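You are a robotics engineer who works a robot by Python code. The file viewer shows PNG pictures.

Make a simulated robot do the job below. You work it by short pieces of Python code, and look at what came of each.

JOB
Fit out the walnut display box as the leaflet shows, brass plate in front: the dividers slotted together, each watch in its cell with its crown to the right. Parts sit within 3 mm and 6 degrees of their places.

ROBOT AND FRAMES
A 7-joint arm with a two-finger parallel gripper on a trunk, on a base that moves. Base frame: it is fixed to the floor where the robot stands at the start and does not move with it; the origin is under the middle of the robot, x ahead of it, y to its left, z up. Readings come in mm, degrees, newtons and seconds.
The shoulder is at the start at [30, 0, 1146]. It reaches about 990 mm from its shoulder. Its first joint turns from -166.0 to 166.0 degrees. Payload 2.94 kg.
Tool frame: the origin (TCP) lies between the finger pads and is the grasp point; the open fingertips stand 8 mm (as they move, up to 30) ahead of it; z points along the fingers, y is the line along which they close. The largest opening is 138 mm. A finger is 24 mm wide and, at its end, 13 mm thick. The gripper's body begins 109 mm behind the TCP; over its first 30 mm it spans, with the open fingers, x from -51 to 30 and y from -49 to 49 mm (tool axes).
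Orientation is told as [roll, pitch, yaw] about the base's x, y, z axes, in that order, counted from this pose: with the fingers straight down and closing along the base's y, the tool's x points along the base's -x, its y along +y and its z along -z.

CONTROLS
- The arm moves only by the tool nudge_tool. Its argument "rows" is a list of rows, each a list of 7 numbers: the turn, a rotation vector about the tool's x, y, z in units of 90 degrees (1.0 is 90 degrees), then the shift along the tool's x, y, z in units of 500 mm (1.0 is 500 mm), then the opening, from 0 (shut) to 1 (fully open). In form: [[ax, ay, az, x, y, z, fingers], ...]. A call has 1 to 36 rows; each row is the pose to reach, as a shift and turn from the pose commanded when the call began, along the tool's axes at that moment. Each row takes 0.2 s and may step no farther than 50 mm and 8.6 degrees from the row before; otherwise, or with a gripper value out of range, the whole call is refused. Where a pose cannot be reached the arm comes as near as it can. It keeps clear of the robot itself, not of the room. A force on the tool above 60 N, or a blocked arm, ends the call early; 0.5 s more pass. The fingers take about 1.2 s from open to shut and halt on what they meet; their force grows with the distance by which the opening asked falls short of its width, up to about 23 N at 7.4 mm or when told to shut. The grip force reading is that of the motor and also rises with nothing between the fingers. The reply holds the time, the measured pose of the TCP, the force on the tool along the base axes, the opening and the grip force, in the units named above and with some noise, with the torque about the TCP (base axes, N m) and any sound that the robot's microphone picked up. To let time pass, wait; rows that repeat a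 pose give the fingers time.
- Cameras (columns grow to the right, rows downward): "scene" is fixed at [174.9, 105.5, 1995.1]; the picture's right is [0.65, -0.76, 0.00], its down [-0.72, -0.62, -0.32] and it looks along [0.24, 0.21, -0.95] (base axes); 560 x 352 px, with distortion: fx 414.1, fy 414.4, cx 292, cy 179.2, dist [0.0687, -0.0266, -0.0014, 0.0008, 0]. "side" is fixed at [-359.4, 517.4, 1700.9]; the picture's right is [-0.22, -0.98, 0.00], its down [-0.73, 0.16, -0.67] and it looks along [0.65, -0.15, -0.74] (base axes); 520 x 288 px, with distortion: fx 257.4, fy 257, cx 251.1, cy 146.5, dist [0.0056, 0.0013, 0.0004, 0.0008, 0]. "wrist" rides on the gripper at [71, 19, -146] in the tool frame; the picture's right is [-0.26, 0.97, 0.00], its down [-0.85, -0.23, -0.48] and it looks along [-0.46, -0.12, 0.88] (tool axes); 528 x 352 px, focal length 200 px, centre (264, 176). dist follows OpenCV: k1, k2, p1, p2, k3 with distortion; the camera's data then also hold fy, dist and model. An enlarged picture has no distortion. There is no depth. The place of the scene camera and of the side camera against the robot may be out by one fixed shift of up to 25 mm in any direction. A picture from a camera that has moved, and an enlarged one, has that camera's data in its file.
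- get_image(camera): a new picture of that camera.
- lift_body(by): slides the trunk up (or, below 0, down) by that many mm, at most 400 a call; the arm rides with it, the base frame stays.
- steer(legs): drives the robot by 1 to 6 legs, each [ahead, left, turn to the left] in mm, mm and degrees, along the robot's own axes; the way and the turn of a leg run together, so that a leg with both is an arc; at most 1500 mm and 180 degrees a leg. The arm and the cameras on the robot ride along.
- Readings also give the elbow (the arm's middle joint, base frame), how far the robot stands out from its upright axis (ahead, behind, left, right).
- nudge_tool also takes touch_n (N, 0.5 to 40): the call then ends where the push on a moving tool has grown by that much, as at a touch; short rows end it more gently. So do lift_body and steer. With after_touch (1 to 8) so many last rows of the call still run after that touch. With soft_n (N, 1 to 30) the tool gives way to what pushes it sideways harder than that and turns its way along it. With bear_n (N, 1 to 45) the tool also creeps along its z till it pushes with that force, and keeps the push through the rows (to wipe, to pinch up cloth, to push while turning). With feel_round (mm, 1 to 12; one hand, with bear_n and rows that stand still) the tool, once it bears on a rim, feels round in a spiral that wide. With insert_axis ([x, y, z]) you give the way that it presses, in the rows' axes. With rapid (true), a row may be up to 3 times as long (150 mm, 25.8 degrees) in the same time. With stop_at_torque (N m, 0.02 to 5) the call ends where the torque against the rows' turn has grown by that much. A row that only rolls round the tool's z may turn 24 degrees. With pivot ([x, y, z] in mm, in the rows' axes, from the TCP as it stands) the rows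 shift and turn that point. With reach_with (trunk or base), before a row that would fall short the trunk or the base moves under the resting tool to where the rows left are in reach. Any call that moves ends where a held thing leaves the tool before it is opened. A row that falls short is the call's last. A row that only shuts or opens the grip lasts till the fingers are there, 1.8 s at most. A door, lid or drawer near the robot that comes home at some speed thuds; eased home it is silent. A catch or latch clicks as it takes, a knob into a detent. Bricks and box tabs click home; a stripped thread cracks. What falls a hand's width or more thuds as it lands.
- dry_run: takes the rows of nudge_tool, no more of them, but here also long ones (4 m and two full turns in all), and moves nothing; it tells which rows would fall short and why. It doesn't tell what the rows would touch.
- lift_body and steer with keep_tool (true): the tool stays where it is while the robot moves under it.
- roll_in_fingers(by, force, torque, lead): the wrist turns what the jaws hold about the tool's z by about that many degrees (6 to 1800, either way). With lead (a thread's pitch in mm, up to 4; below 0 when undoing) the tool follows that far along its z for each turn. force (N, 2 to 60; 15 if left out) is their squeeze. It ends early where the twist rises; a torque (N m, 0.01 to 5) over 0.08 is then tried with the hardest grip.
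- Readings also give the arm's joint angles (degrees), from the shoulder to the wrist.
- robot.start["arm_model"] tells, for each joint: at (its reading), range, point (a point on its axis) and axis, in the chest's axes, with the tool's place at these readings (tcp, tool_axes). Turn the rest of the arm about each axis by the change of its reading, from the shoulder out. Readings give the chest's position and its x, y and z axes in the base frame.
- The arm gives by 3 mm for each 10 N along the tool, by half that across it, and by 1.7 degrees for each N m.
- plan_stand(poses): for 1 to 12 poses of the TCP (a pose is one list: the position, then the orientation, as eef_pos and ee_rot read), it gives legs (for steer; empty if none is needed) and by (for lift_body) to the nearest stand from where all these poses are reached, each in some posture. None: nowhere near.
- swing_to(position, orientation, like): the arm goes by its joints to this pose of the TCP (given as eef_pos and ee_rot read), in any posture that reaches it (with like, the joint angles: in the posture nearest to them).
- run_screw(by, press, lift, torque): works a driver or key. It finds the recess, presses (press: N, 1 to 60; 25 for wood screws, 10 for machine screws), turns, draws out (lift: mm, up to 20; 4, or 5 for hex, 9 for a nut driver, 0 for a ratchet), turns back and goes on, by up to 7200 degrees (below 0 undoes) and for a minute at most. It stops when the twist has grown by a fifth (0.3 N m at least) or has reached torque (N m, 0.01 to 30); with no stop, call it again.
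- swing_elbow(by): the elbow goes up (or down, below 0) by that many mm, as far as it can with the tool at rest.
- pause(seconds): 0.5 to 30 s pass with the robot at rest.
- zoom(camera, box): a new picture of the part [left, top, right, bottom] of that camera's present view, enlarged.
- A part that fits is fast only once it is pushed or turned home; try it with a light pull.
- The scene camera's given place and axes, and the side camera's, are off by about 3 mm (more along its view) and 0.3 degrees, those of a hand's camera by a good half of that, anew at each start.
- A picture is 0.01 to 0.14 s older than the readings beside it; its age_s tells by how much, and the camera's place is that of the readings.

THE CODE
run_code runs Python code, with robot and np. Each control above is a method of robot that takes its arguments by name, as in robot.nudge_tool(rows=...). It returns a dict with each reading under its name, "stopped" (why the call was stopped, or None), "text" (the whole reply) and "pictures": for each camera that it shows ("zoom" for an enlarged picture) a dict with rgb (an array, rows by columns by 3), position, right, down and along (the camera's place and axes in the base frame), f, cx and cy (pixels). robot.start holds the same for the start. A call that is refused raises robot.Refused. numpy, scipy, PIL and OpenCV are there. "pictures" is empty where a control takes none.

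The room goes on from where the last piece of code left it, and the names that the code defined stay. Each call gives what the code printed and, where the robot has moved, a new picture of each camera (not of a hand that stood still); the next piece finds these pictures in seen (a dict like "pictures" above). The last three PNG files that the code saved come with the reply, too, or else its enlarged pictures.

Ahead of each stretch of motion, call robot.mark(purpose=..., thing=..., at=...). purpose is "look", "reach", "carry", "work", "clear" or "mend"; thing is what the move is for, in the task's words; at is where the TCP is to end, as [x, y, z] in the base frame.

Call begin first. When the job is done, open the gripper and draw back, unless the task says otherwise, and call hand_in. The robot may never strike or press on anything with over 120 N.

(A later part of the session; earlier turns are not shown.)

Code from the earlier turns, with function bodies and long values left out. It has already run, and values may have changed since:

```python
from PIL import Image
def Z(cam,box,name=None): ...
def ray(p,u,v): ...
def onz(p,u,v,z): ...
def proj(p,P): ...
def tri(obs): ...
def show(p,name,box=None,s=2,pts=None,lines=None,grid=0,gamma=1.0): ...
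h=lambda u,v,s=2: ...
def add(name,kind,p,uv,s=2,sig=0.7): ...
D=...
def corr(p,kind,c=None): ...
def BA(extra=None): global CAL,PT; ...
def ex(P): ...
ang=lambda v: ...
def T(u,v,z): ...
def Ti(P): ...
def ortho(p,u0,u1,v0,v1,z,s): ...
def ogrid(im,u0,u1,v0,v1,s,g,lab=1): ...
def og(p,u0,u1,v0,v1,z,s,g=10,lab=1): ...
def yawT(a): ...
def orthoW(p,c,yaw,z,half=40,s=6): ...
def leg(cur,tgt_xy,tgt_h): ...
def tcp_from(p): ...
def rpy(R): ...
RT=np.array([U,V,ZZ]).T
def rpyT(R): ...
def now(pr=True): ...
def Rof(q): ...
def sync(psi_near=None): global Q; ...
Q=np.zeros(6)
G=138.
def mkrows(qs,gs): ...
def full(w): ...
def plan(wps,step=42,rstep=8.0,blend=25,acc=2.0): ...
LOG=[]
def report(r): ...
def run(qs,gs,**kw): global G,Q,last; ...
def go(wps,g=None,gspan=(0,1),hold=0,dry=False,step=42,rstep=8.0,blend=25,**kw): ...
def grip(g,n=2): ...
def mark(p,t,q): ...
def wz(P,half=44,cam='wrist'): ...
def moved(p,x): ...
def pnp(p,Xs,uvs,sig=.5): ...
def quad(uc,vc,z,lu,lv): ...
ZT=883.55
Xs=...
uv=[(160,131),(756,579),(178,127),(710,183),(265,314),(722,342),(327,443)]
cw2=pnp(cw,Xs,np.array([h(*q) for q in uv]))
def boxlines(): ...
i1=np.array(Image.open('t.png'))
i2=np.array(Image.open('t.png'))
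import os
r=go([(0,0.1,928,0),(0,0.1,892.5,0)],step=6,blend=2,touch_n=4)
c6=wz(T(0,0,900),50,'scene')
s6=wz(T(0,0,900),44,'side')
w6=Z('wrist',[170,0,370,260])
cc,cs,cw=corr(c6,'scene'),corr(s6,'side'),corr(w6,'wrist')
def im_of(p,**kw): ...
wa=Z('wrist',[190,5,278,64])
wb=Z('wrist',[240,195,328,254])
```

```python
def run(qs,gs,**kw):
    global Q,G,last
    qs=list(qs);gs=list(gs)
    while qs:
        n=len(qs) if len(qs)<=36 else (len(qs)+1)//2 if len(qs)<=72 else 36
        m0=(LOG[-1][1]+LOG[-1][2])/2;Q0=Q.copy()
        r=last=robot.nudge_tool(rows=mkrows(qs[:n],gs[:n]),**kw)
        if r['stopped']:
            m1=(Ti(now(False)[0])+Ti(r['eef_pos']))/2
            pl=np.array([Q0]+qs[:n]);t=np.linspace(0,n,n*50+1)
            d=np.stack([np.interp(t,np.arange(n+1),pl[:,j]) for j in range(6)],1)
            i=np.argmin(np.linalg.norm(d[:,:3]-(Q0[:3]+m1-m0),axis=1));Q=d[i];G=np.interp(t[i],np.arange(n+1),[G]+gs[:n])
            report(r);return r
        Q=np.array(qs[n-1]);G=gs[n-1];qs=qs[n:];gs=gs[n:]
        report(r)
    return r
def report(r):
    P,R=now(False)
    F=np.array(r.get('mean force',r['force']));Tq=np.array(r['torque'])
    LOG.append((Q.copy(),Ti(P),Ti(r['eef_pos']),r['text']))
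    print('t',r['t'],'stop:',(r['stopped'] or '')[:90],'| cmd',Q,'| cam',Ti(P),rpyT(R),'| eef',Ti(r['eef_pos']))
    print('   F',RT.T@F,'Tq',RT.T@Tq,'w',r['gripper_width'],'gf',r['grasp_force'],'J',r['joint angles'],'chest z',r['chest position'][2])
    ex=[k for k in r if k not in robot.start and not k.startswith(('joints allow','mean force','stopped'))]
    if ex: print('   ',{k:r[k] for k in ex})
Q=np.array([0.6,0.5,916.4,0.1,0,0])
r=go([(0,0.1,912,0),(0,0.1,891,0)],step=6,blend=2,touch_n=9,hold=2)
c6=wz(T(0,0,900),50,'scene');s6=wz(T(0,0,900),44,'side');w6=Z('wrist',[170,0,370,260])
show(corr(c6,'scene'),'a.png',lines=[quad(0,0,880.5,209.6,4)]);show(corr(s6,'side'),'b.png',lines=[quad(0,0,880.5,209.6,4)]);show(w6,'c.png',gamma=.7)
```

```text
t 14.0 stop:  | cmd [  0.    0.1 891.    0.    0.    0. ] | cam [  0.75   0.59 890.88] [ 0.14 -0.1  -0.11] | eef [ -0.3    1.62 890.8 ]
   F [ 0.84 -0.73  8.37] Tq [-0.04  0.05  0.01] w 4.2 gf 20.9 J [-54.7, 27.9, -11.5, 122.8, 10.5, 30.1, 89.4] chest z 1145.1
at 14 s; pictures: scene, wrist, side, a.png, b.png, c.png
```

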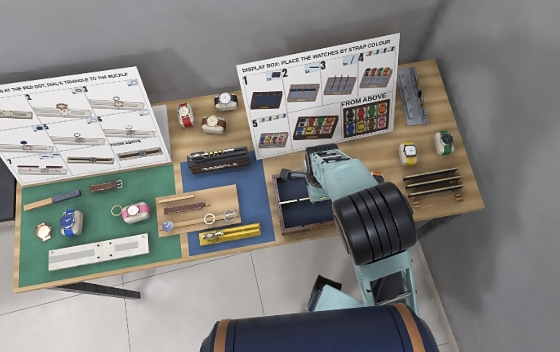

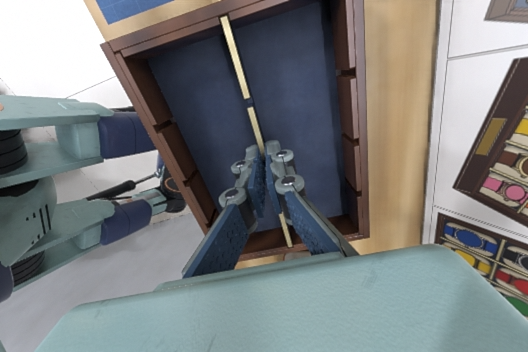

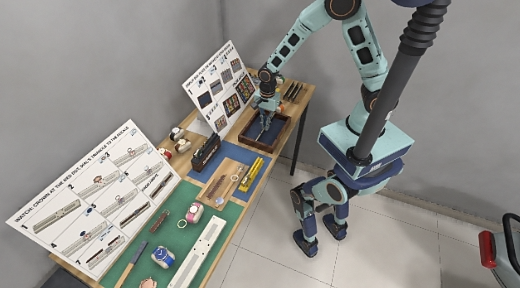

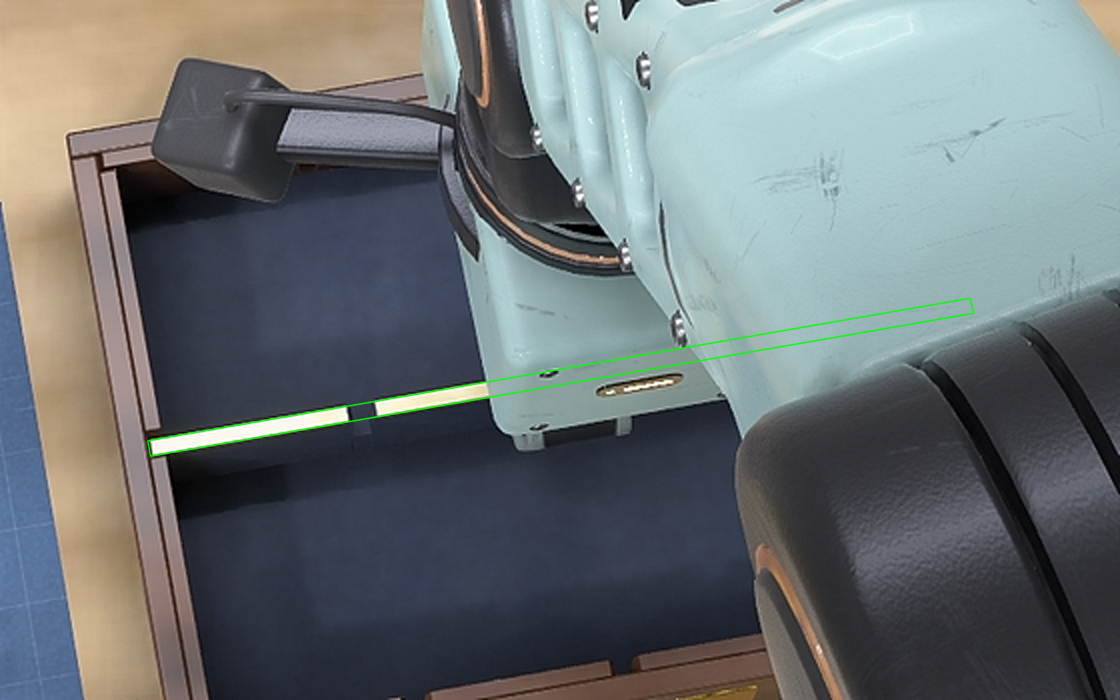

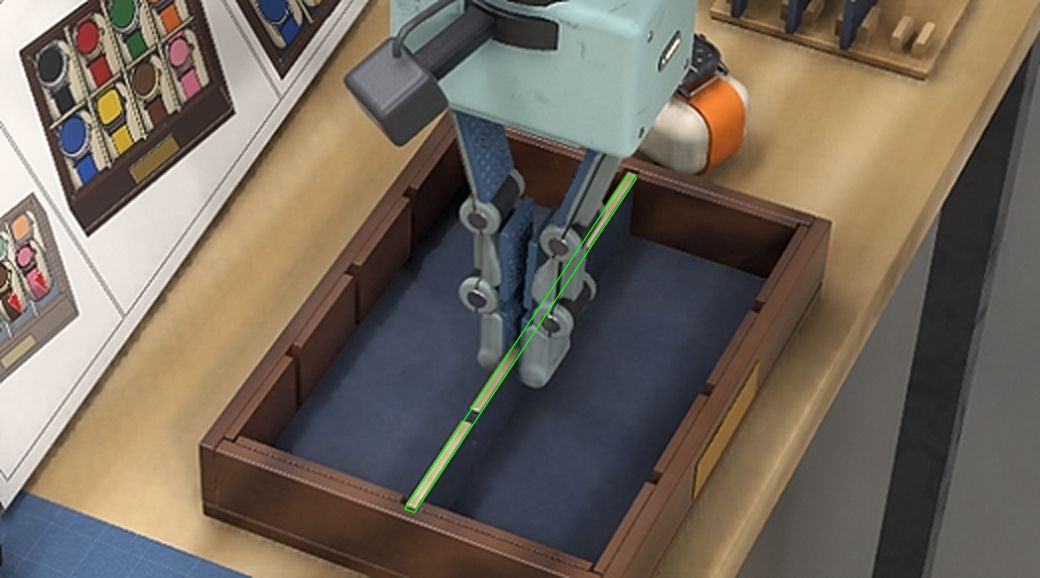

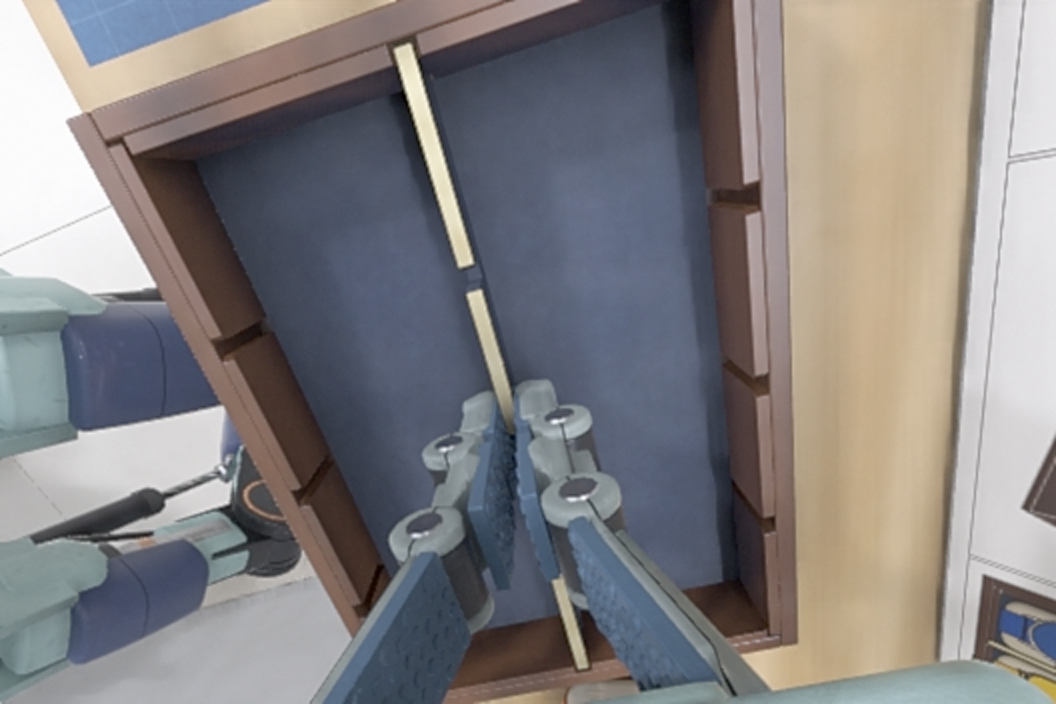

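```python
Q=np.array([-0.75,0.3,887.8,-0.3,0,0])  # back to the frame used at the rack
mark('clear','long divider',(0,0,950))
run([Q+[0,0,1.5,0,0,0],Q+[0,0,2.5,0,0,0]],[14,14])
mark('reach','short divider',(354.3,-39.8,892))
go([(-0.75,0.3,950,0),(354.3,-39.8,950,0),(354.3,-39.8,917,0)],step=42,blend=22)
c5=wz(T(335,-40,890),47,'scene');show(corr(c5,'scene'),'c.png',pts=[T(354.3-12,-39.8+sg*7,887) for sg in(-1,1)])
s5=wz(T(335,-40,890),44,'side');show(corr(s5,'side'),'b.png',pts=[T(354.3-14.7,-39.8+sg*20.5,926) for sg in(-1,1)])
c6=wz(T(0,0,880),52,'scene');Image.fromarray(og(corr(c6,'scene'),-120,120,-92,92,880.5,5)).save('a.png')
```

```text
t 15.0 stop:  | cmd [ -0.75   0.3  890.3   -0.3    0.     0.  ] | cam [  0.55   0.53 890.59] [ 0.13 -0.11 -0.11] | eef [ -0.46   1.5  890.5 ]
   F [-0.43 -0.74 -0.6 ] Tq [ 0.01 -0.01  0.02] w 13.8 gf 0.1 J [-54.8, 27.8, -11.5, 123.0, 10.5, 30.0, 89.4] chest z 1145.0
t 18.1 stop:  | cmd [354.3 -39.8 917.    0.    0.    0. ] | cam [355.02 -39.48 916.68] [ 0.1  -0.01 -0.09] | eef [353.54 -37.89 917.9 ]
   F [0.23 0.19 0.2 ] Tq [-0.02 -0.   -0.01] w 13.8 gf 0.0 J [-11.0, 31.7, -18.0, 110.3, 14.7, 40.1, 38.2] chest z 1145.0
at 18 s; pictures: scene, wrist, side, c.png, b.png, a.png
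```

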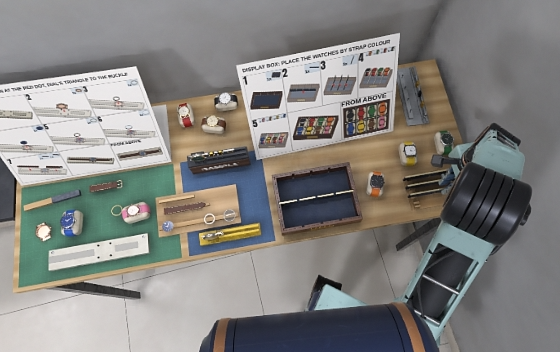

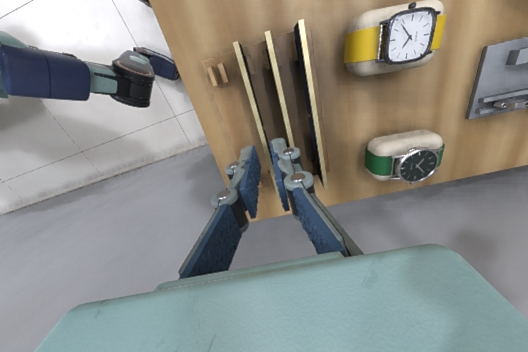

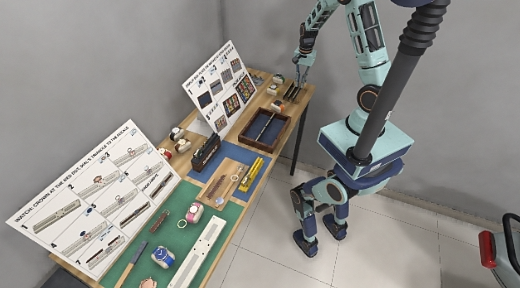

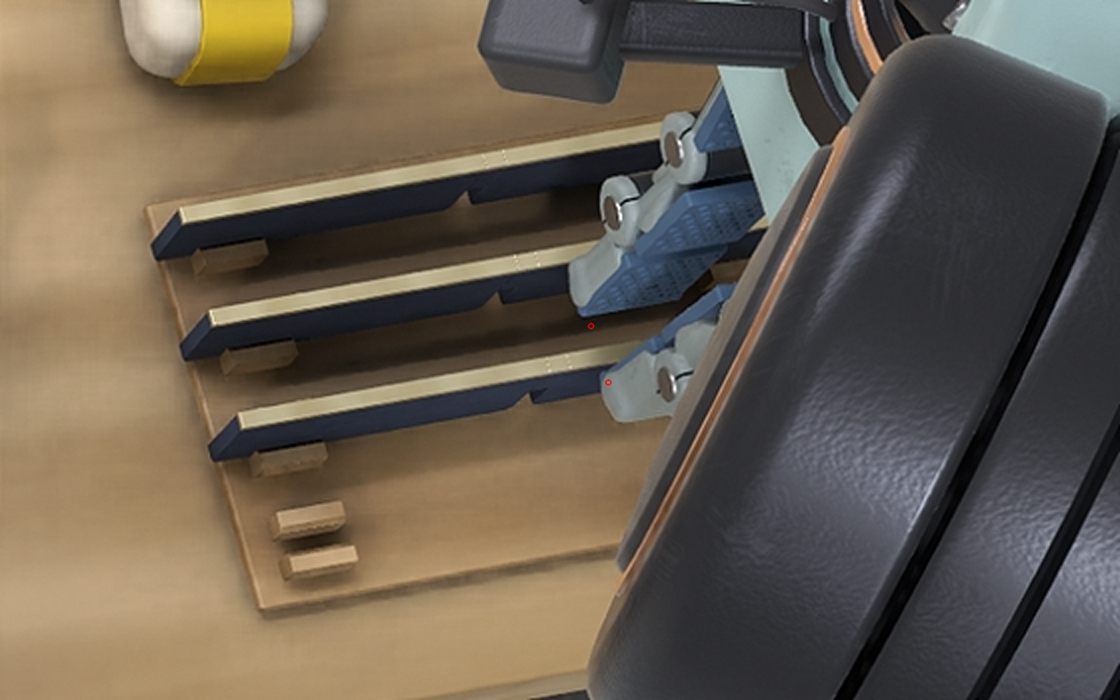

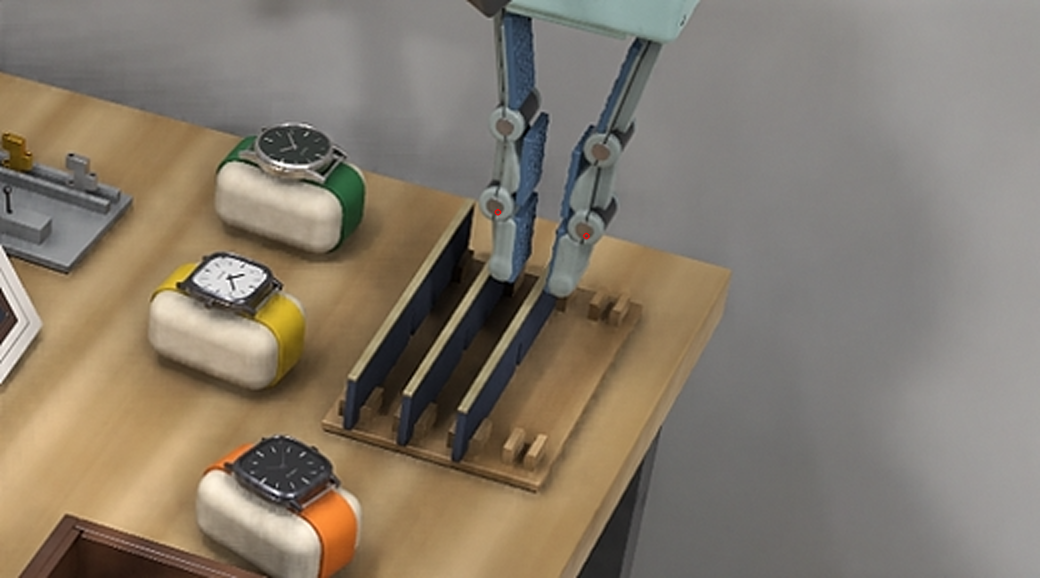

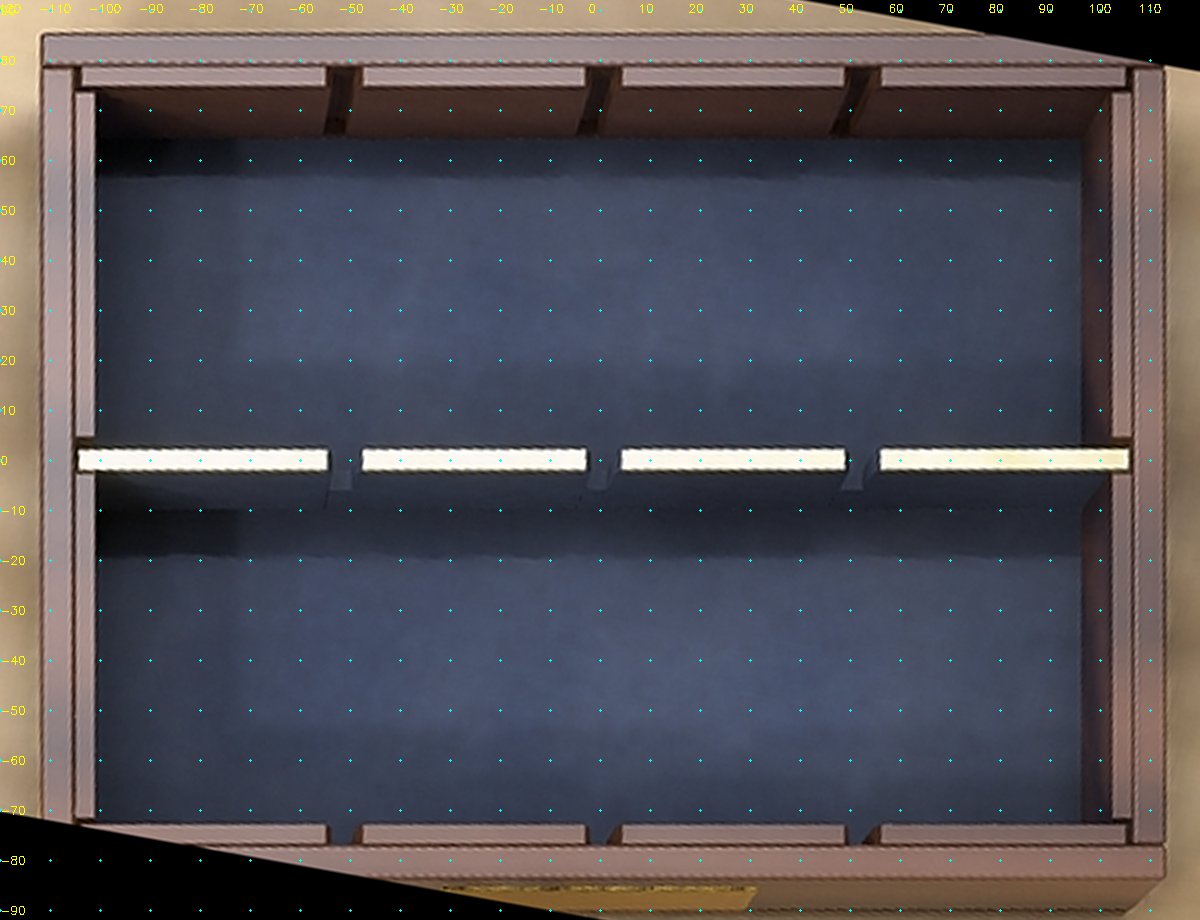

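```python
def knuck(c,s,pts):
    X=[Ti(tri([(corr(c,'scene'),*h(*a)),(corr(s,'side'),*h(*b))])[0]) for a,b in pts];print(X);return np.mean(X,0)
m=knuck(c5,s5,[((613,212),(496,205)),((666,384),(584,230))])+[14.9,0,-9];print(m)
Q[:3]=m
go([(354.3,-39.85,908,0),(354.3,-39.85,892,0)],step=14,blend=5)
grip(0,2)
w5=Z('wrist',[170,0,370,260])
if 3<last['gripper_width']<6:
    mark('carry','short divider',(-51.1,19.7,894))
    go([(354.3,-39.85,968,0),(-51.1,19.7,968,89.9),(-51.1,19.7,931,89.9)],step=38,blend=33,hold=1)
    c6=wz(T(-20,0,900),52,'scene');s6=wz(T(-20,0,900),44,'side');w6=Z('wrist',[170,0,370,260])
    L=[quad(-51.1,0.7,917.6,4,154)]
    show(corr(c6,'scene'),'a.png',lines=L);show(corr(s6,'side'),'b.png',lines=L);show(w6,'c.png',gamma=.7)
```

```text
[array([336.34, -18.88, 931.37]), array([336.59, -59.75, 930.47])]
[351.36 -39.32 921.92]
t 19.2 stop:  | cmd [354.3  -39.85 892.     0.     0.     0.  ] | cam [359.98 -38.3  886.67] [ 0.16 -0.01 -0.1 ] | eef [357.25 -39.12 886.  ]
   F [ 0.97  0.4  -0.1 ] Tq [-0.    0.02 -0.01] w 13.8 gf 0.1 J [-9.4, 35.4, -16.5, 110.2, 16.2, 36.5, 36.6] chest z 1145.0
t 20.2 stop:  | cmd [354.3  -39.85 892.     0.     0.     0.  ] | cam [359.96 -38.08 886.97] [ 0.21 -0.03 -0.09] | eef [357.21 -38.77 886.3 ]
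   F [-0.18  0.37  0.05] Tq [ 0.04  0.01 -0.01] w 4.0 gf 21.2 J [-9.4, 35.3, -16.5, 110.2, 16.2, 36.5, 36.5] chest z 1145.0
t 21.3 stop: stopped in row 4: the held thing left the tool; the commanded pose is now the measured one | cmd [310.02 -33.35 967.45   9.82   0.     0.  ] | cam [315.02 -33.52 962.56] [-0.19 -0.48  9.73] | eef [313.07 -31.18 964.5 ]
   F [-0.03  0.36  0.1 ] Tq [ 0.    0.01 -0.01] w 0.0 gf 18.0 J [-15.8, 23.8, -17.4, 113.0, 9.4, 44.3, 37.1] chest z 1145.0
at 21 s; pictures: scene, wrist, side, a.png, b.png, c.png
```

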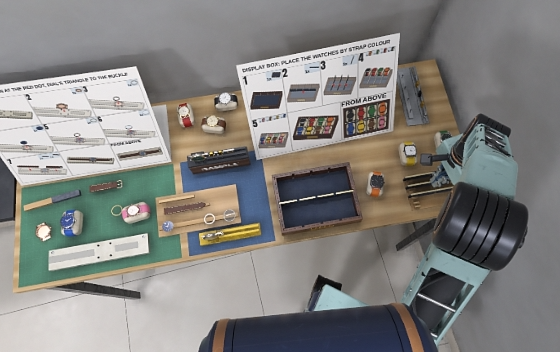

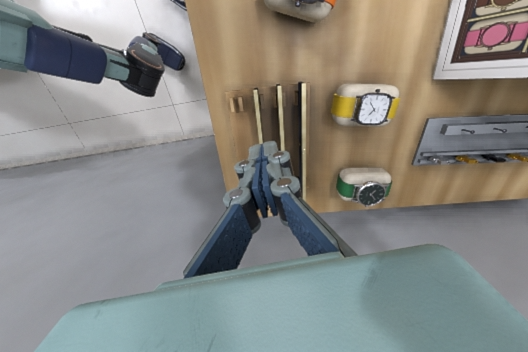

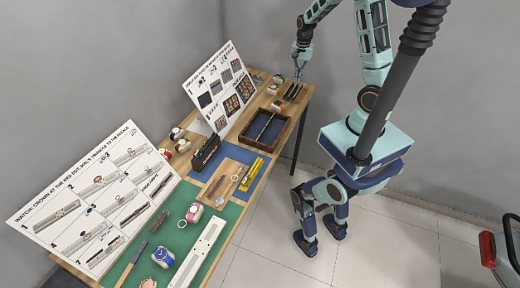

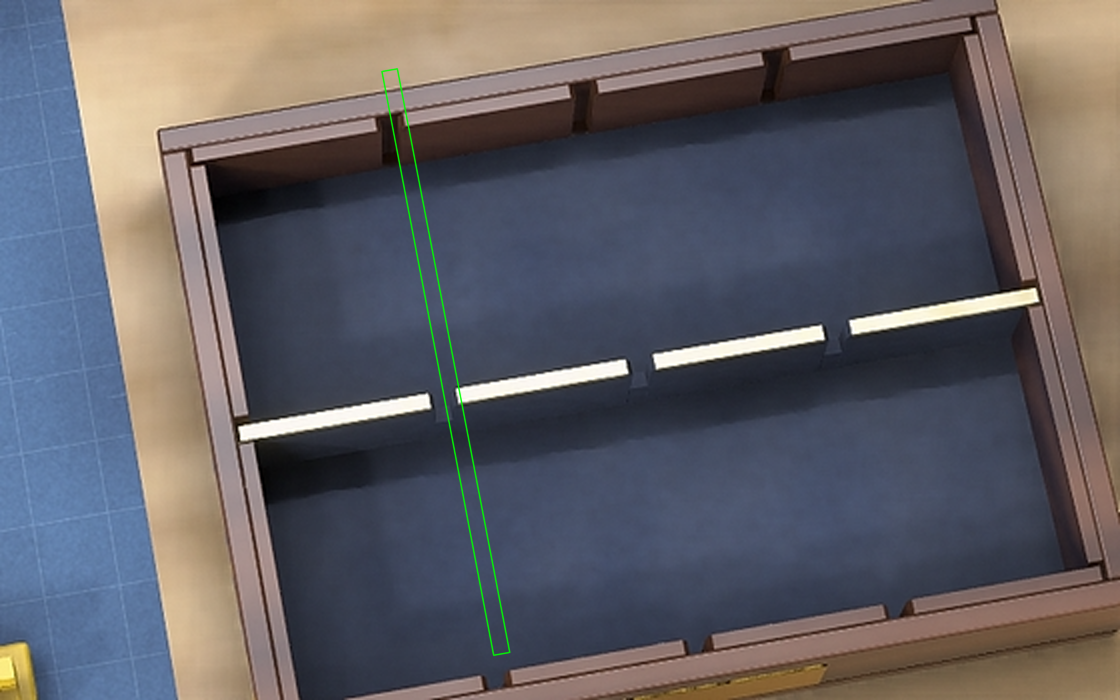

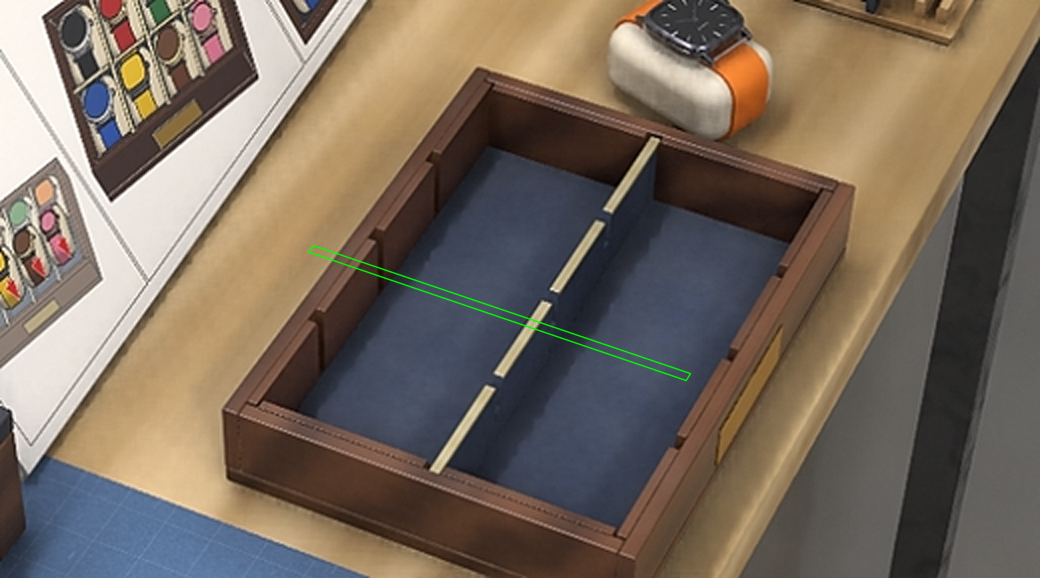

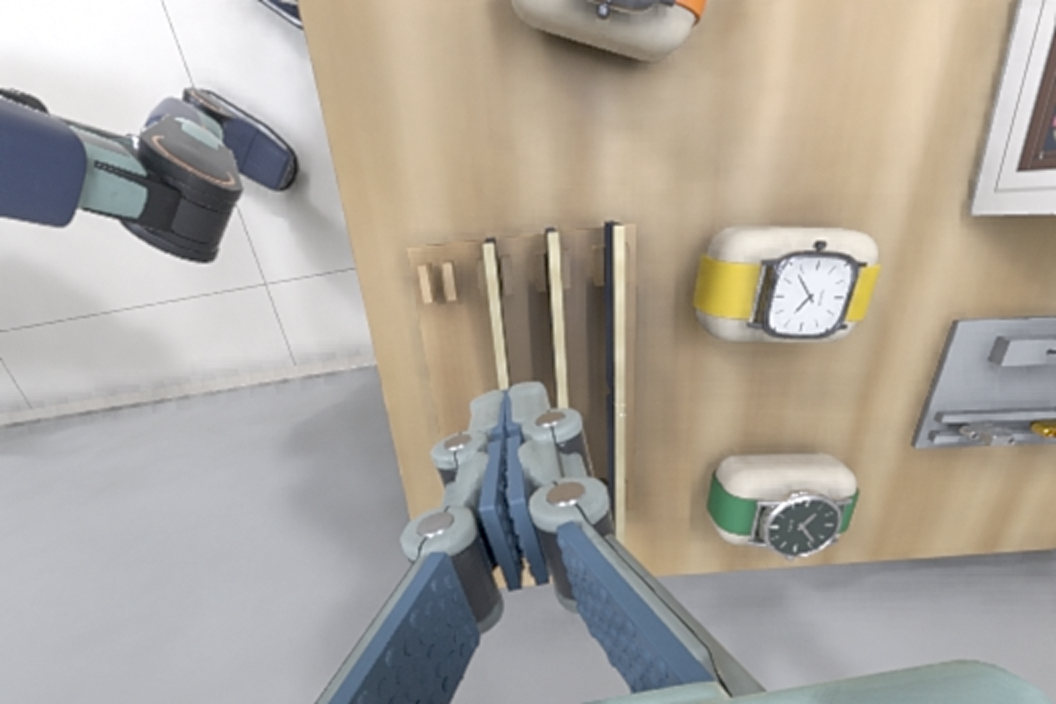

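```python
print(last['text']);print(LOG[-2][3])
show(w5,'a.png',gamma=.7)
c5=wz(T(335,-40,890),47,'scene');Image.fromarray(og(corr(c5,'scene'),220,450,-85,25,878.6,5)).save('b.png')
s5=wz(T(335,-40,890),44,'side');wa=Z('wrist',[222,72,310,131])
Image.fromarray(np.vstack([im_of(corr(s5,'side'),pts=[PT[k] for k in D]),im_of(wa,box=[0,0,520,300])])).save('c.png')
```

```text
t: 21.3
eef_pos: [701.2, 42.8, 964.5]
ee_rot: [0.0, -0.4, -29.3]
force: [0.2, 0.3, 0.1]
torque: [0.01, 0.01, -0.01]
gripper_width: 0.0
grasp_force: 18.0
joint angles: [-15.8, 23.8, -17.4, 113.0, 9.4, 44.3, 37.1]
elbow: [432.8, -0.5, 1460.5]
joints allow a turn about the tool's z of: [180.0, -270.0]
trunk travel left (down, up): [-366.0, 88.0]
robot x, y, heading: [247.3, -85.9, 15.3]
stands out: [525.0, 283.0, 291.0, 283.0]
chest position: [247.6, -87.2, 1145.0]
chest axes: [[0.9661, 0.2583, 0.0002], [-0.2583, 0.9661, -0.0005], [-0.0003, 0.0004, 1.0]]
stopped in row 4: the held thing left the tool; the commanded pose is now the measured one
t: 20.2
eef_pos: [730.7, 9.1, 886.3]
ee_rot: [0.1, 0.0, -39.0]
force: [0.3, 0.0, -0.1]
mean force: [0.09, 0.4, 0.05]
torque: [0.04, -0.02, -0.01]
gripper_width: 4.0
grasp_force: 21.2
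joint angles: [-9.4, 35.3, -16.5, 110.2, 16.2, 36.5, 36.5]
elbow: [497.9, 9.0, 1423.3]
joints allow a turn about the tool's z of: [170.0, -270.0]
trunk travel left (down, up): [-366.0, 88.0]
robot x, y, heading: [247.3, -85.9, 15.3]
stands out: [547.0, 283.0, 290.0, 283.0]
chest position: [248.5, -88.1, 1145.0]
chest axes: [[0.9661, 0.2583, 0.0], [-0.2583, 0.9661, 0.0], [0.0, 0.0, 1.0]]
at 21 s; pictures: b.png, t_.png, c.png
```

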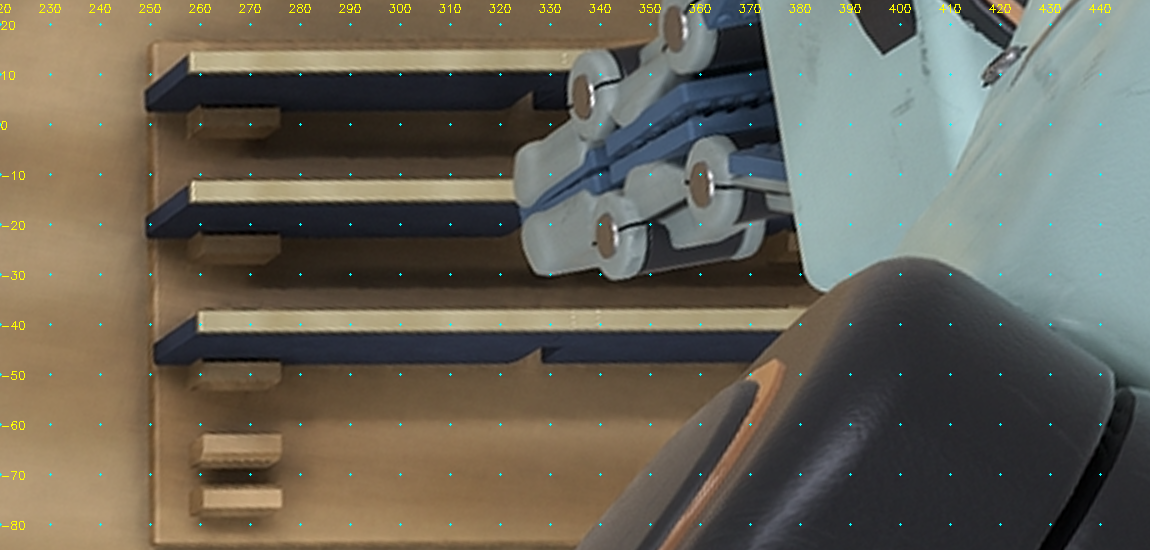

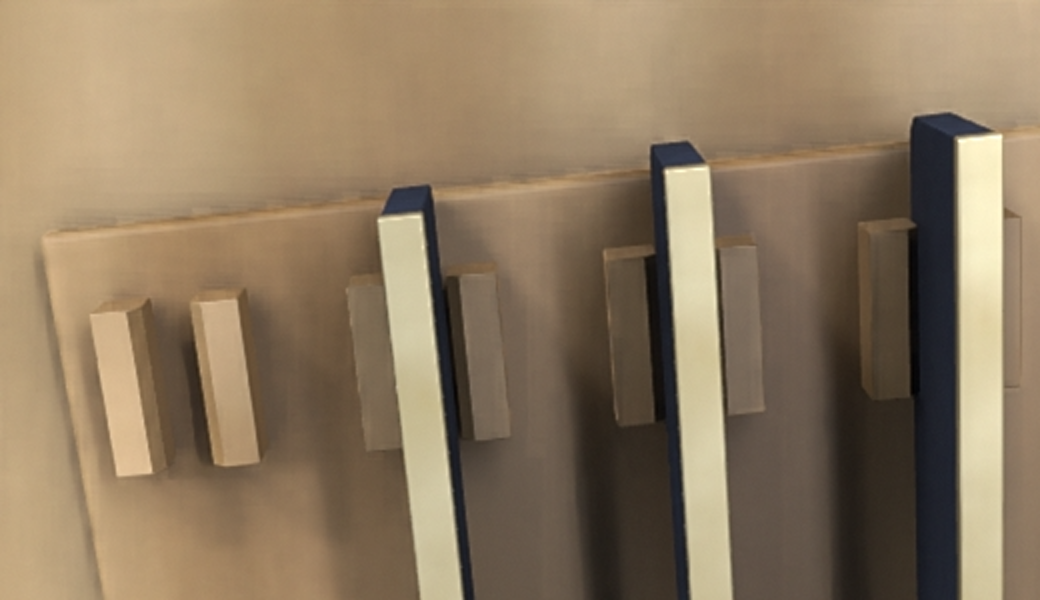

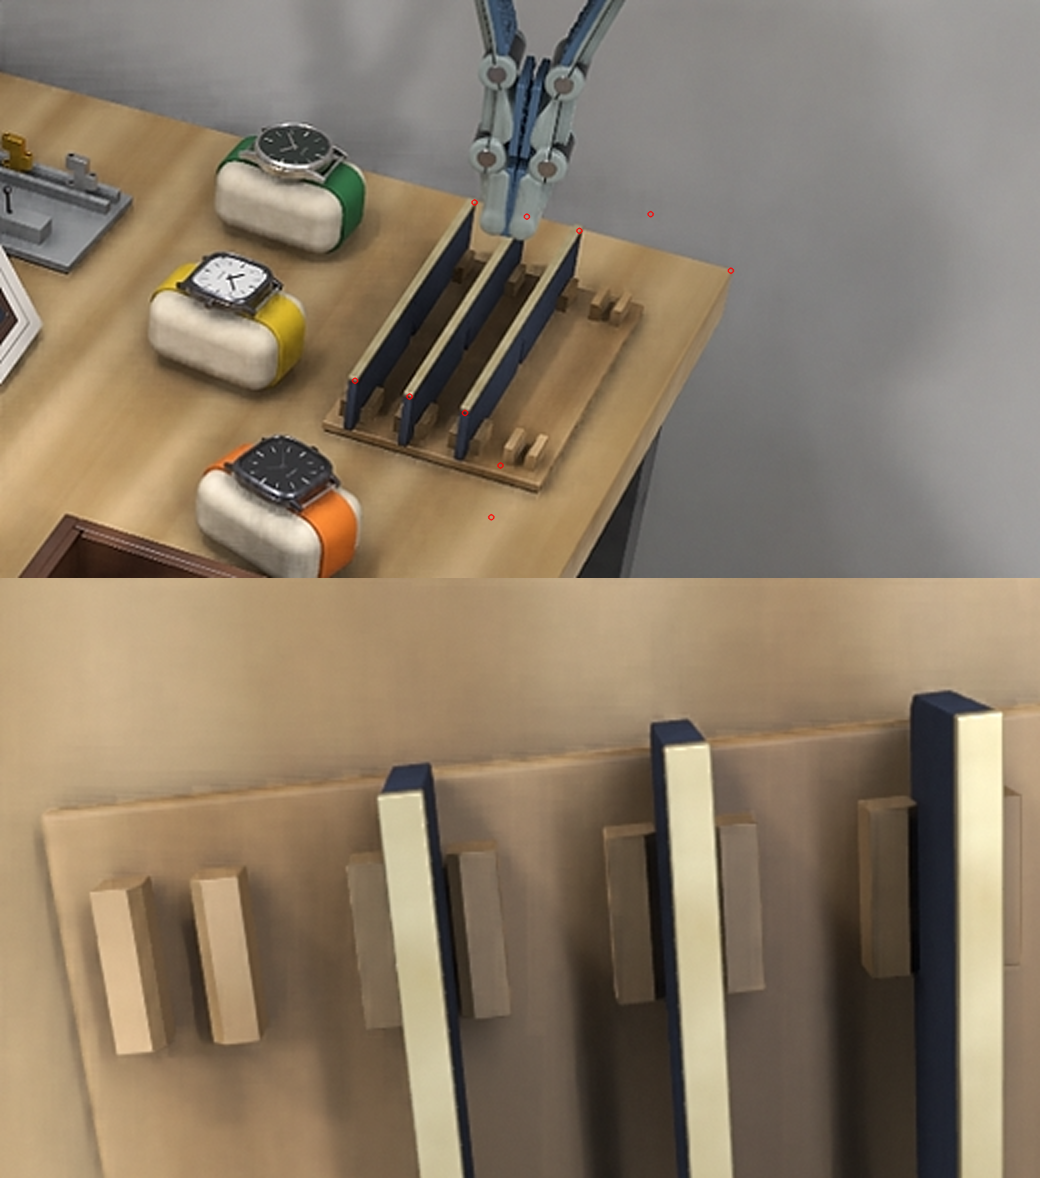

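View /workdir/runs/start0/a.png

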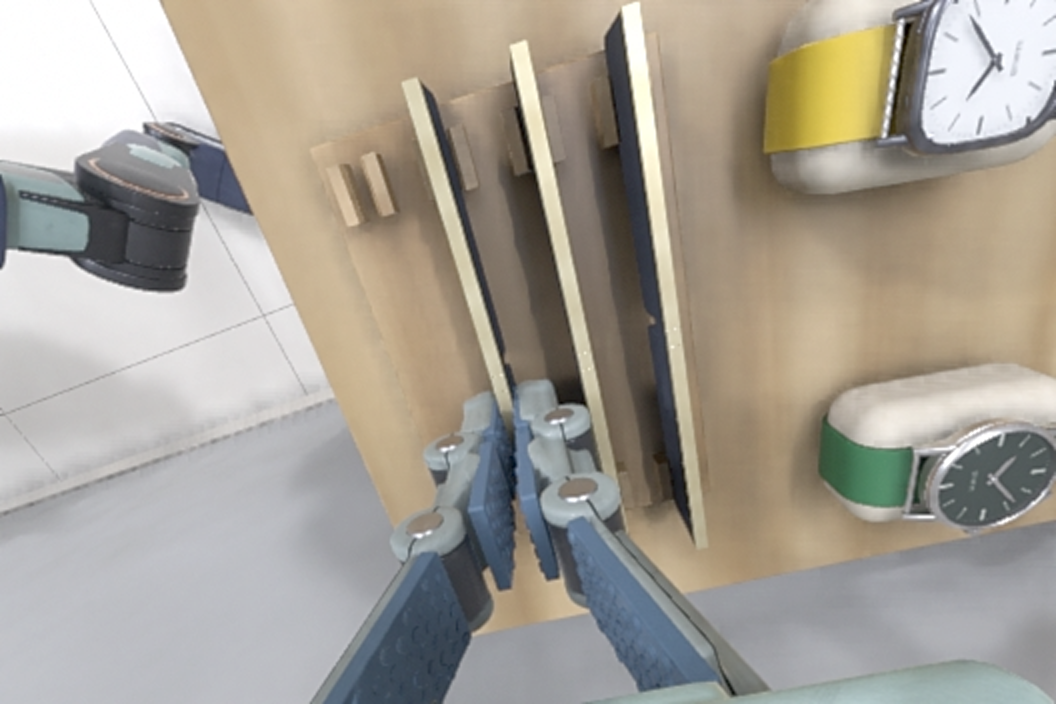

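```python
def im_of(p,**kw):
    import io
    b=io.BytesIO();b.name='x.bmp';show(p,b,**kw);b.seek(0);return np.array(Image.open(b))
Q=np.array([311.4,-33.05,967.9,9.8,-0.15,-0.42]);G=0
mark('mend','short divider',(355,-39.1,890))
go([(355,-39.1,945,0),(355,-39.1,905,0)],g=14,gspan=(0,.4),step=30,blend=20)
c5=wz(T(335,-40,890),47,'scene');show(corr(c5,'scene'),'c.png',pts=[T(355-14.9,-39.1+sg*20.5,914) for sg in(-1,1)])
s5=wz(T(335,-40,890),44,'side');show(corr(s5,'side'),'b.png',pts=[T(355-14.9,-39.1+sg*20.5,914) for sg in(-1,1)])
w4b=Z('wrist',[215,105,325,180]);show(w4b,'a.png',grid=20)
```

```text
t 22.8 stop:  | cmd [355.  -39.1 905.    0.    0.    0. ] | cam [357.48 -39.74 901.51] [-0.09  0.18 -0.07] | eef [356.88 -37.88 902.7 ]
   F [-0.14 -0.63 -0.6 ] Tq [0.04 0.01 0.01] w 13.8 gf 0.1 J [-9.9, 33.8, -17.1, 109.9, 15.3, 38.7, 37.3] chest z 1145.0
at 23 s; pictures: scene, wrist, side, c.png, b.png, a.png
```

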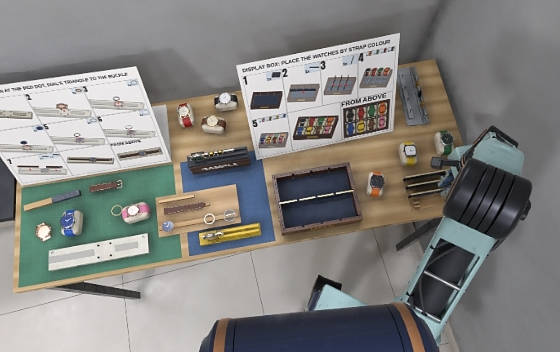

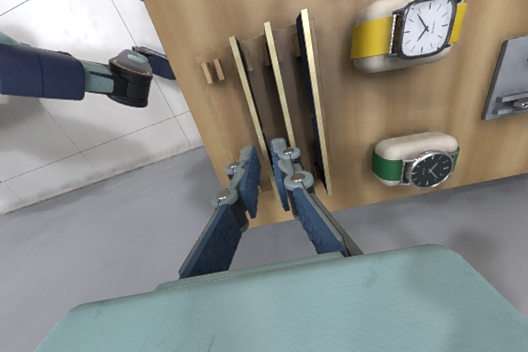

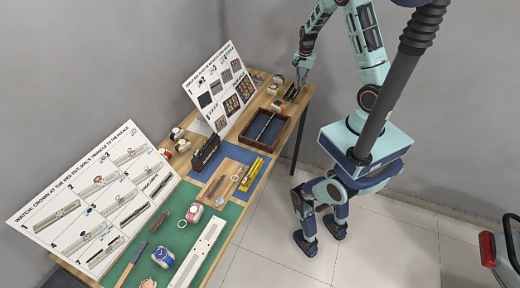

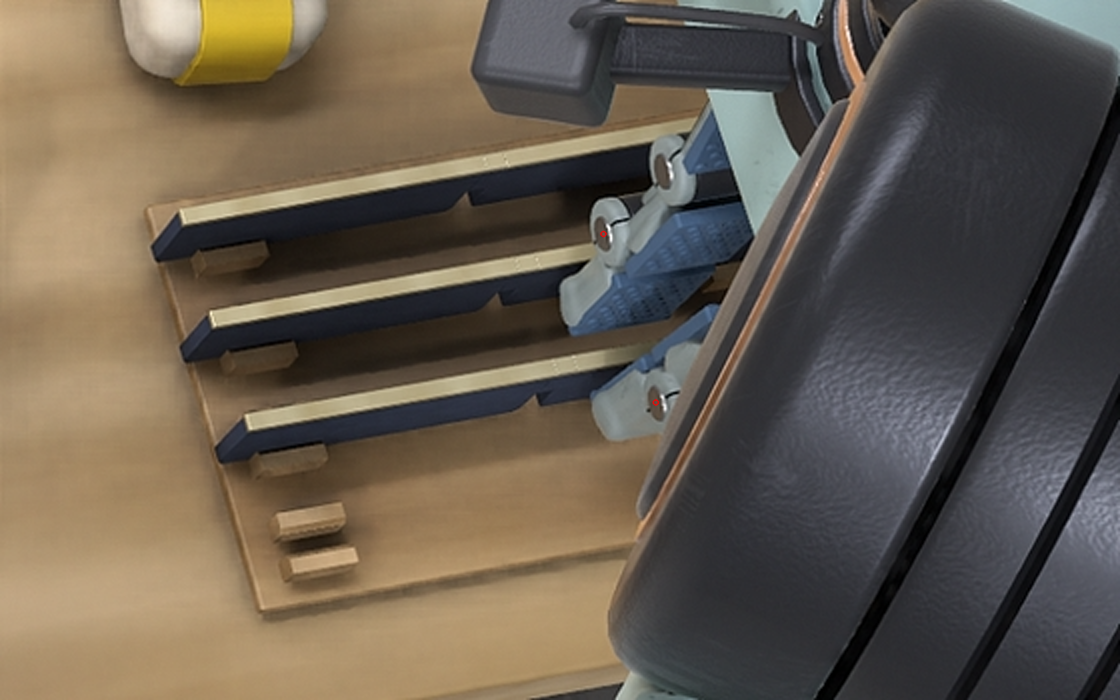

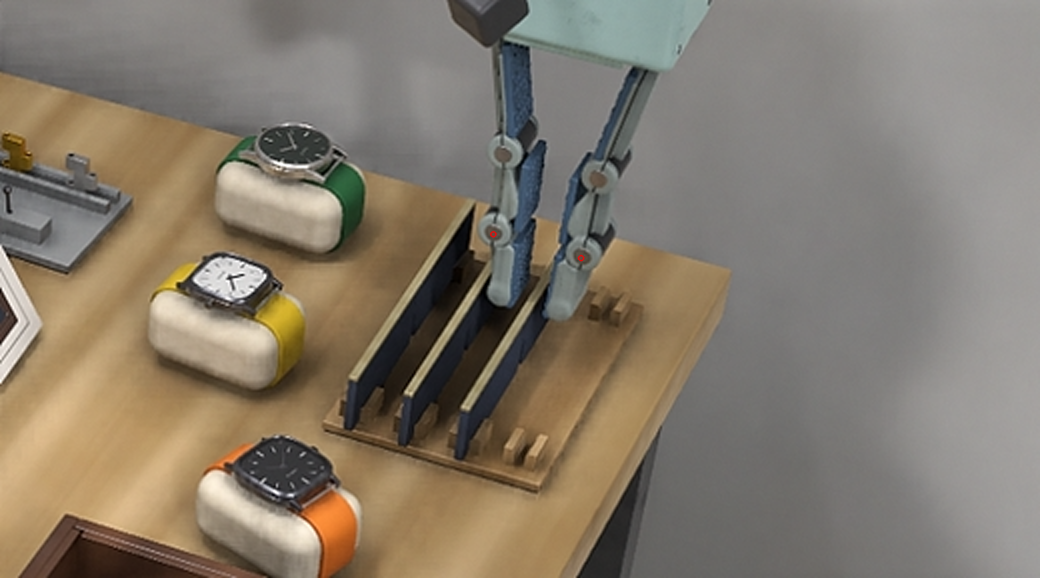

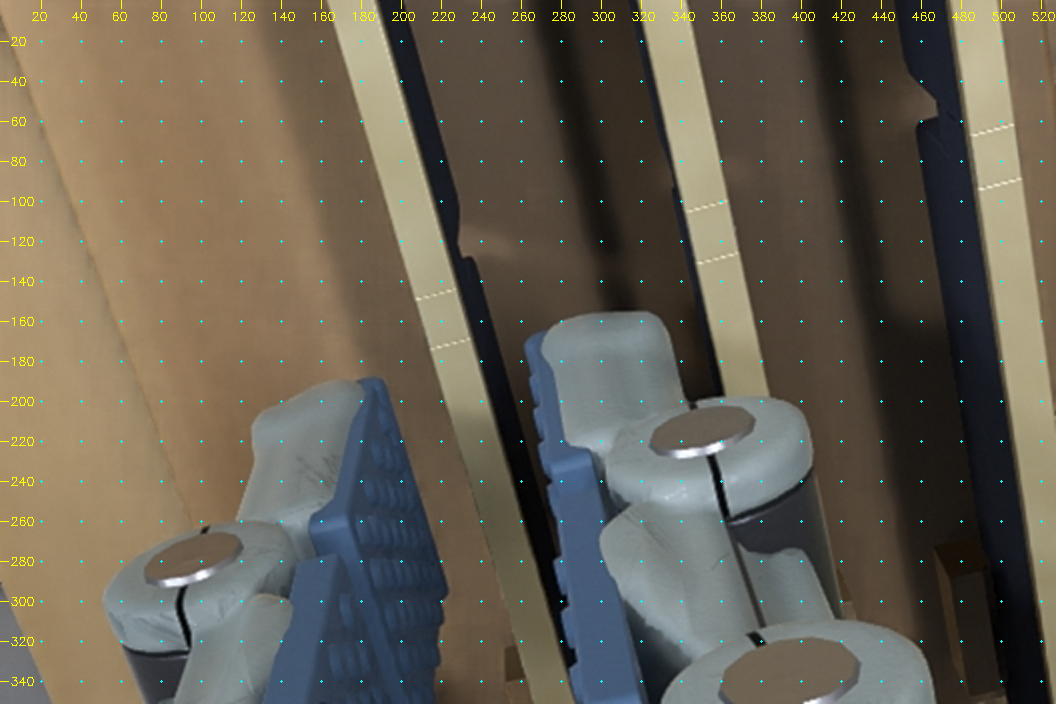

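```python
go([(355,-39.1,889,0)],step=12)
grip(0,3)
w5=Z('wrist',[170,0,370,260])
go([(355,-39.1,907,0)],step=6)
w6=Z('wrist',[170,0,370,260]);show(w5,'a.png');show(w6,'b.png')
s5=wz(T(335,-40,890),44,'side');show(s5,'c.png')
```

```text
t 23.8 stop:  | cmd [355.  -39.1 889.    0.    0.    0. ] | cam [357.45 -38.55 884.13] [-0.1   0.25  0.01] | eef [357.98 -38.92 885.7 ]
   F [ 0.12 -1.58 -0.3 ] Tq [-0.01 -0.01  0.  ] w 13.8 gf 0.1 J [-9.2, 35.7, -16.3, 110.0, 16.0, 36.8, 36.8] chest z 1145.0
t 24.7 stop:  | cmd [355.  -39.1 889.    0.    0.    0. ] | cam [357.46 -38.54 884.03] [-0.1   0.25  0.01] | eef [357.98 -38.92 885.7 ]
   F [ 0.08  0.05 -0.09] Tq [0.01 0.03 0.01] w 4.2 gf 20.4 J [-9.3, 35.7, -16.3, 110.0, 16.0, 36.8, 36.8] chest z 1145.0
t 26.0 stop:  | cmd [355.  -39.1 907.    0.    0.    0. ] | cam [359.15 -38.43 902.54] [-0.16  0.17 -0.05] | eef [356.44 -37.33 903.6 ]
   F [ 0.44 -0.54  0.7 ] Tq [ 0.02  0.01 -0.03] w 4.2 gf 20.5 J [-9.9, 33.6, -17.1, 109.7, 15.1, 39.0, 37.5] chest z 1145.0
at 26 s; pictures: scene, wrist, side, a.png, b.png, c.png
```

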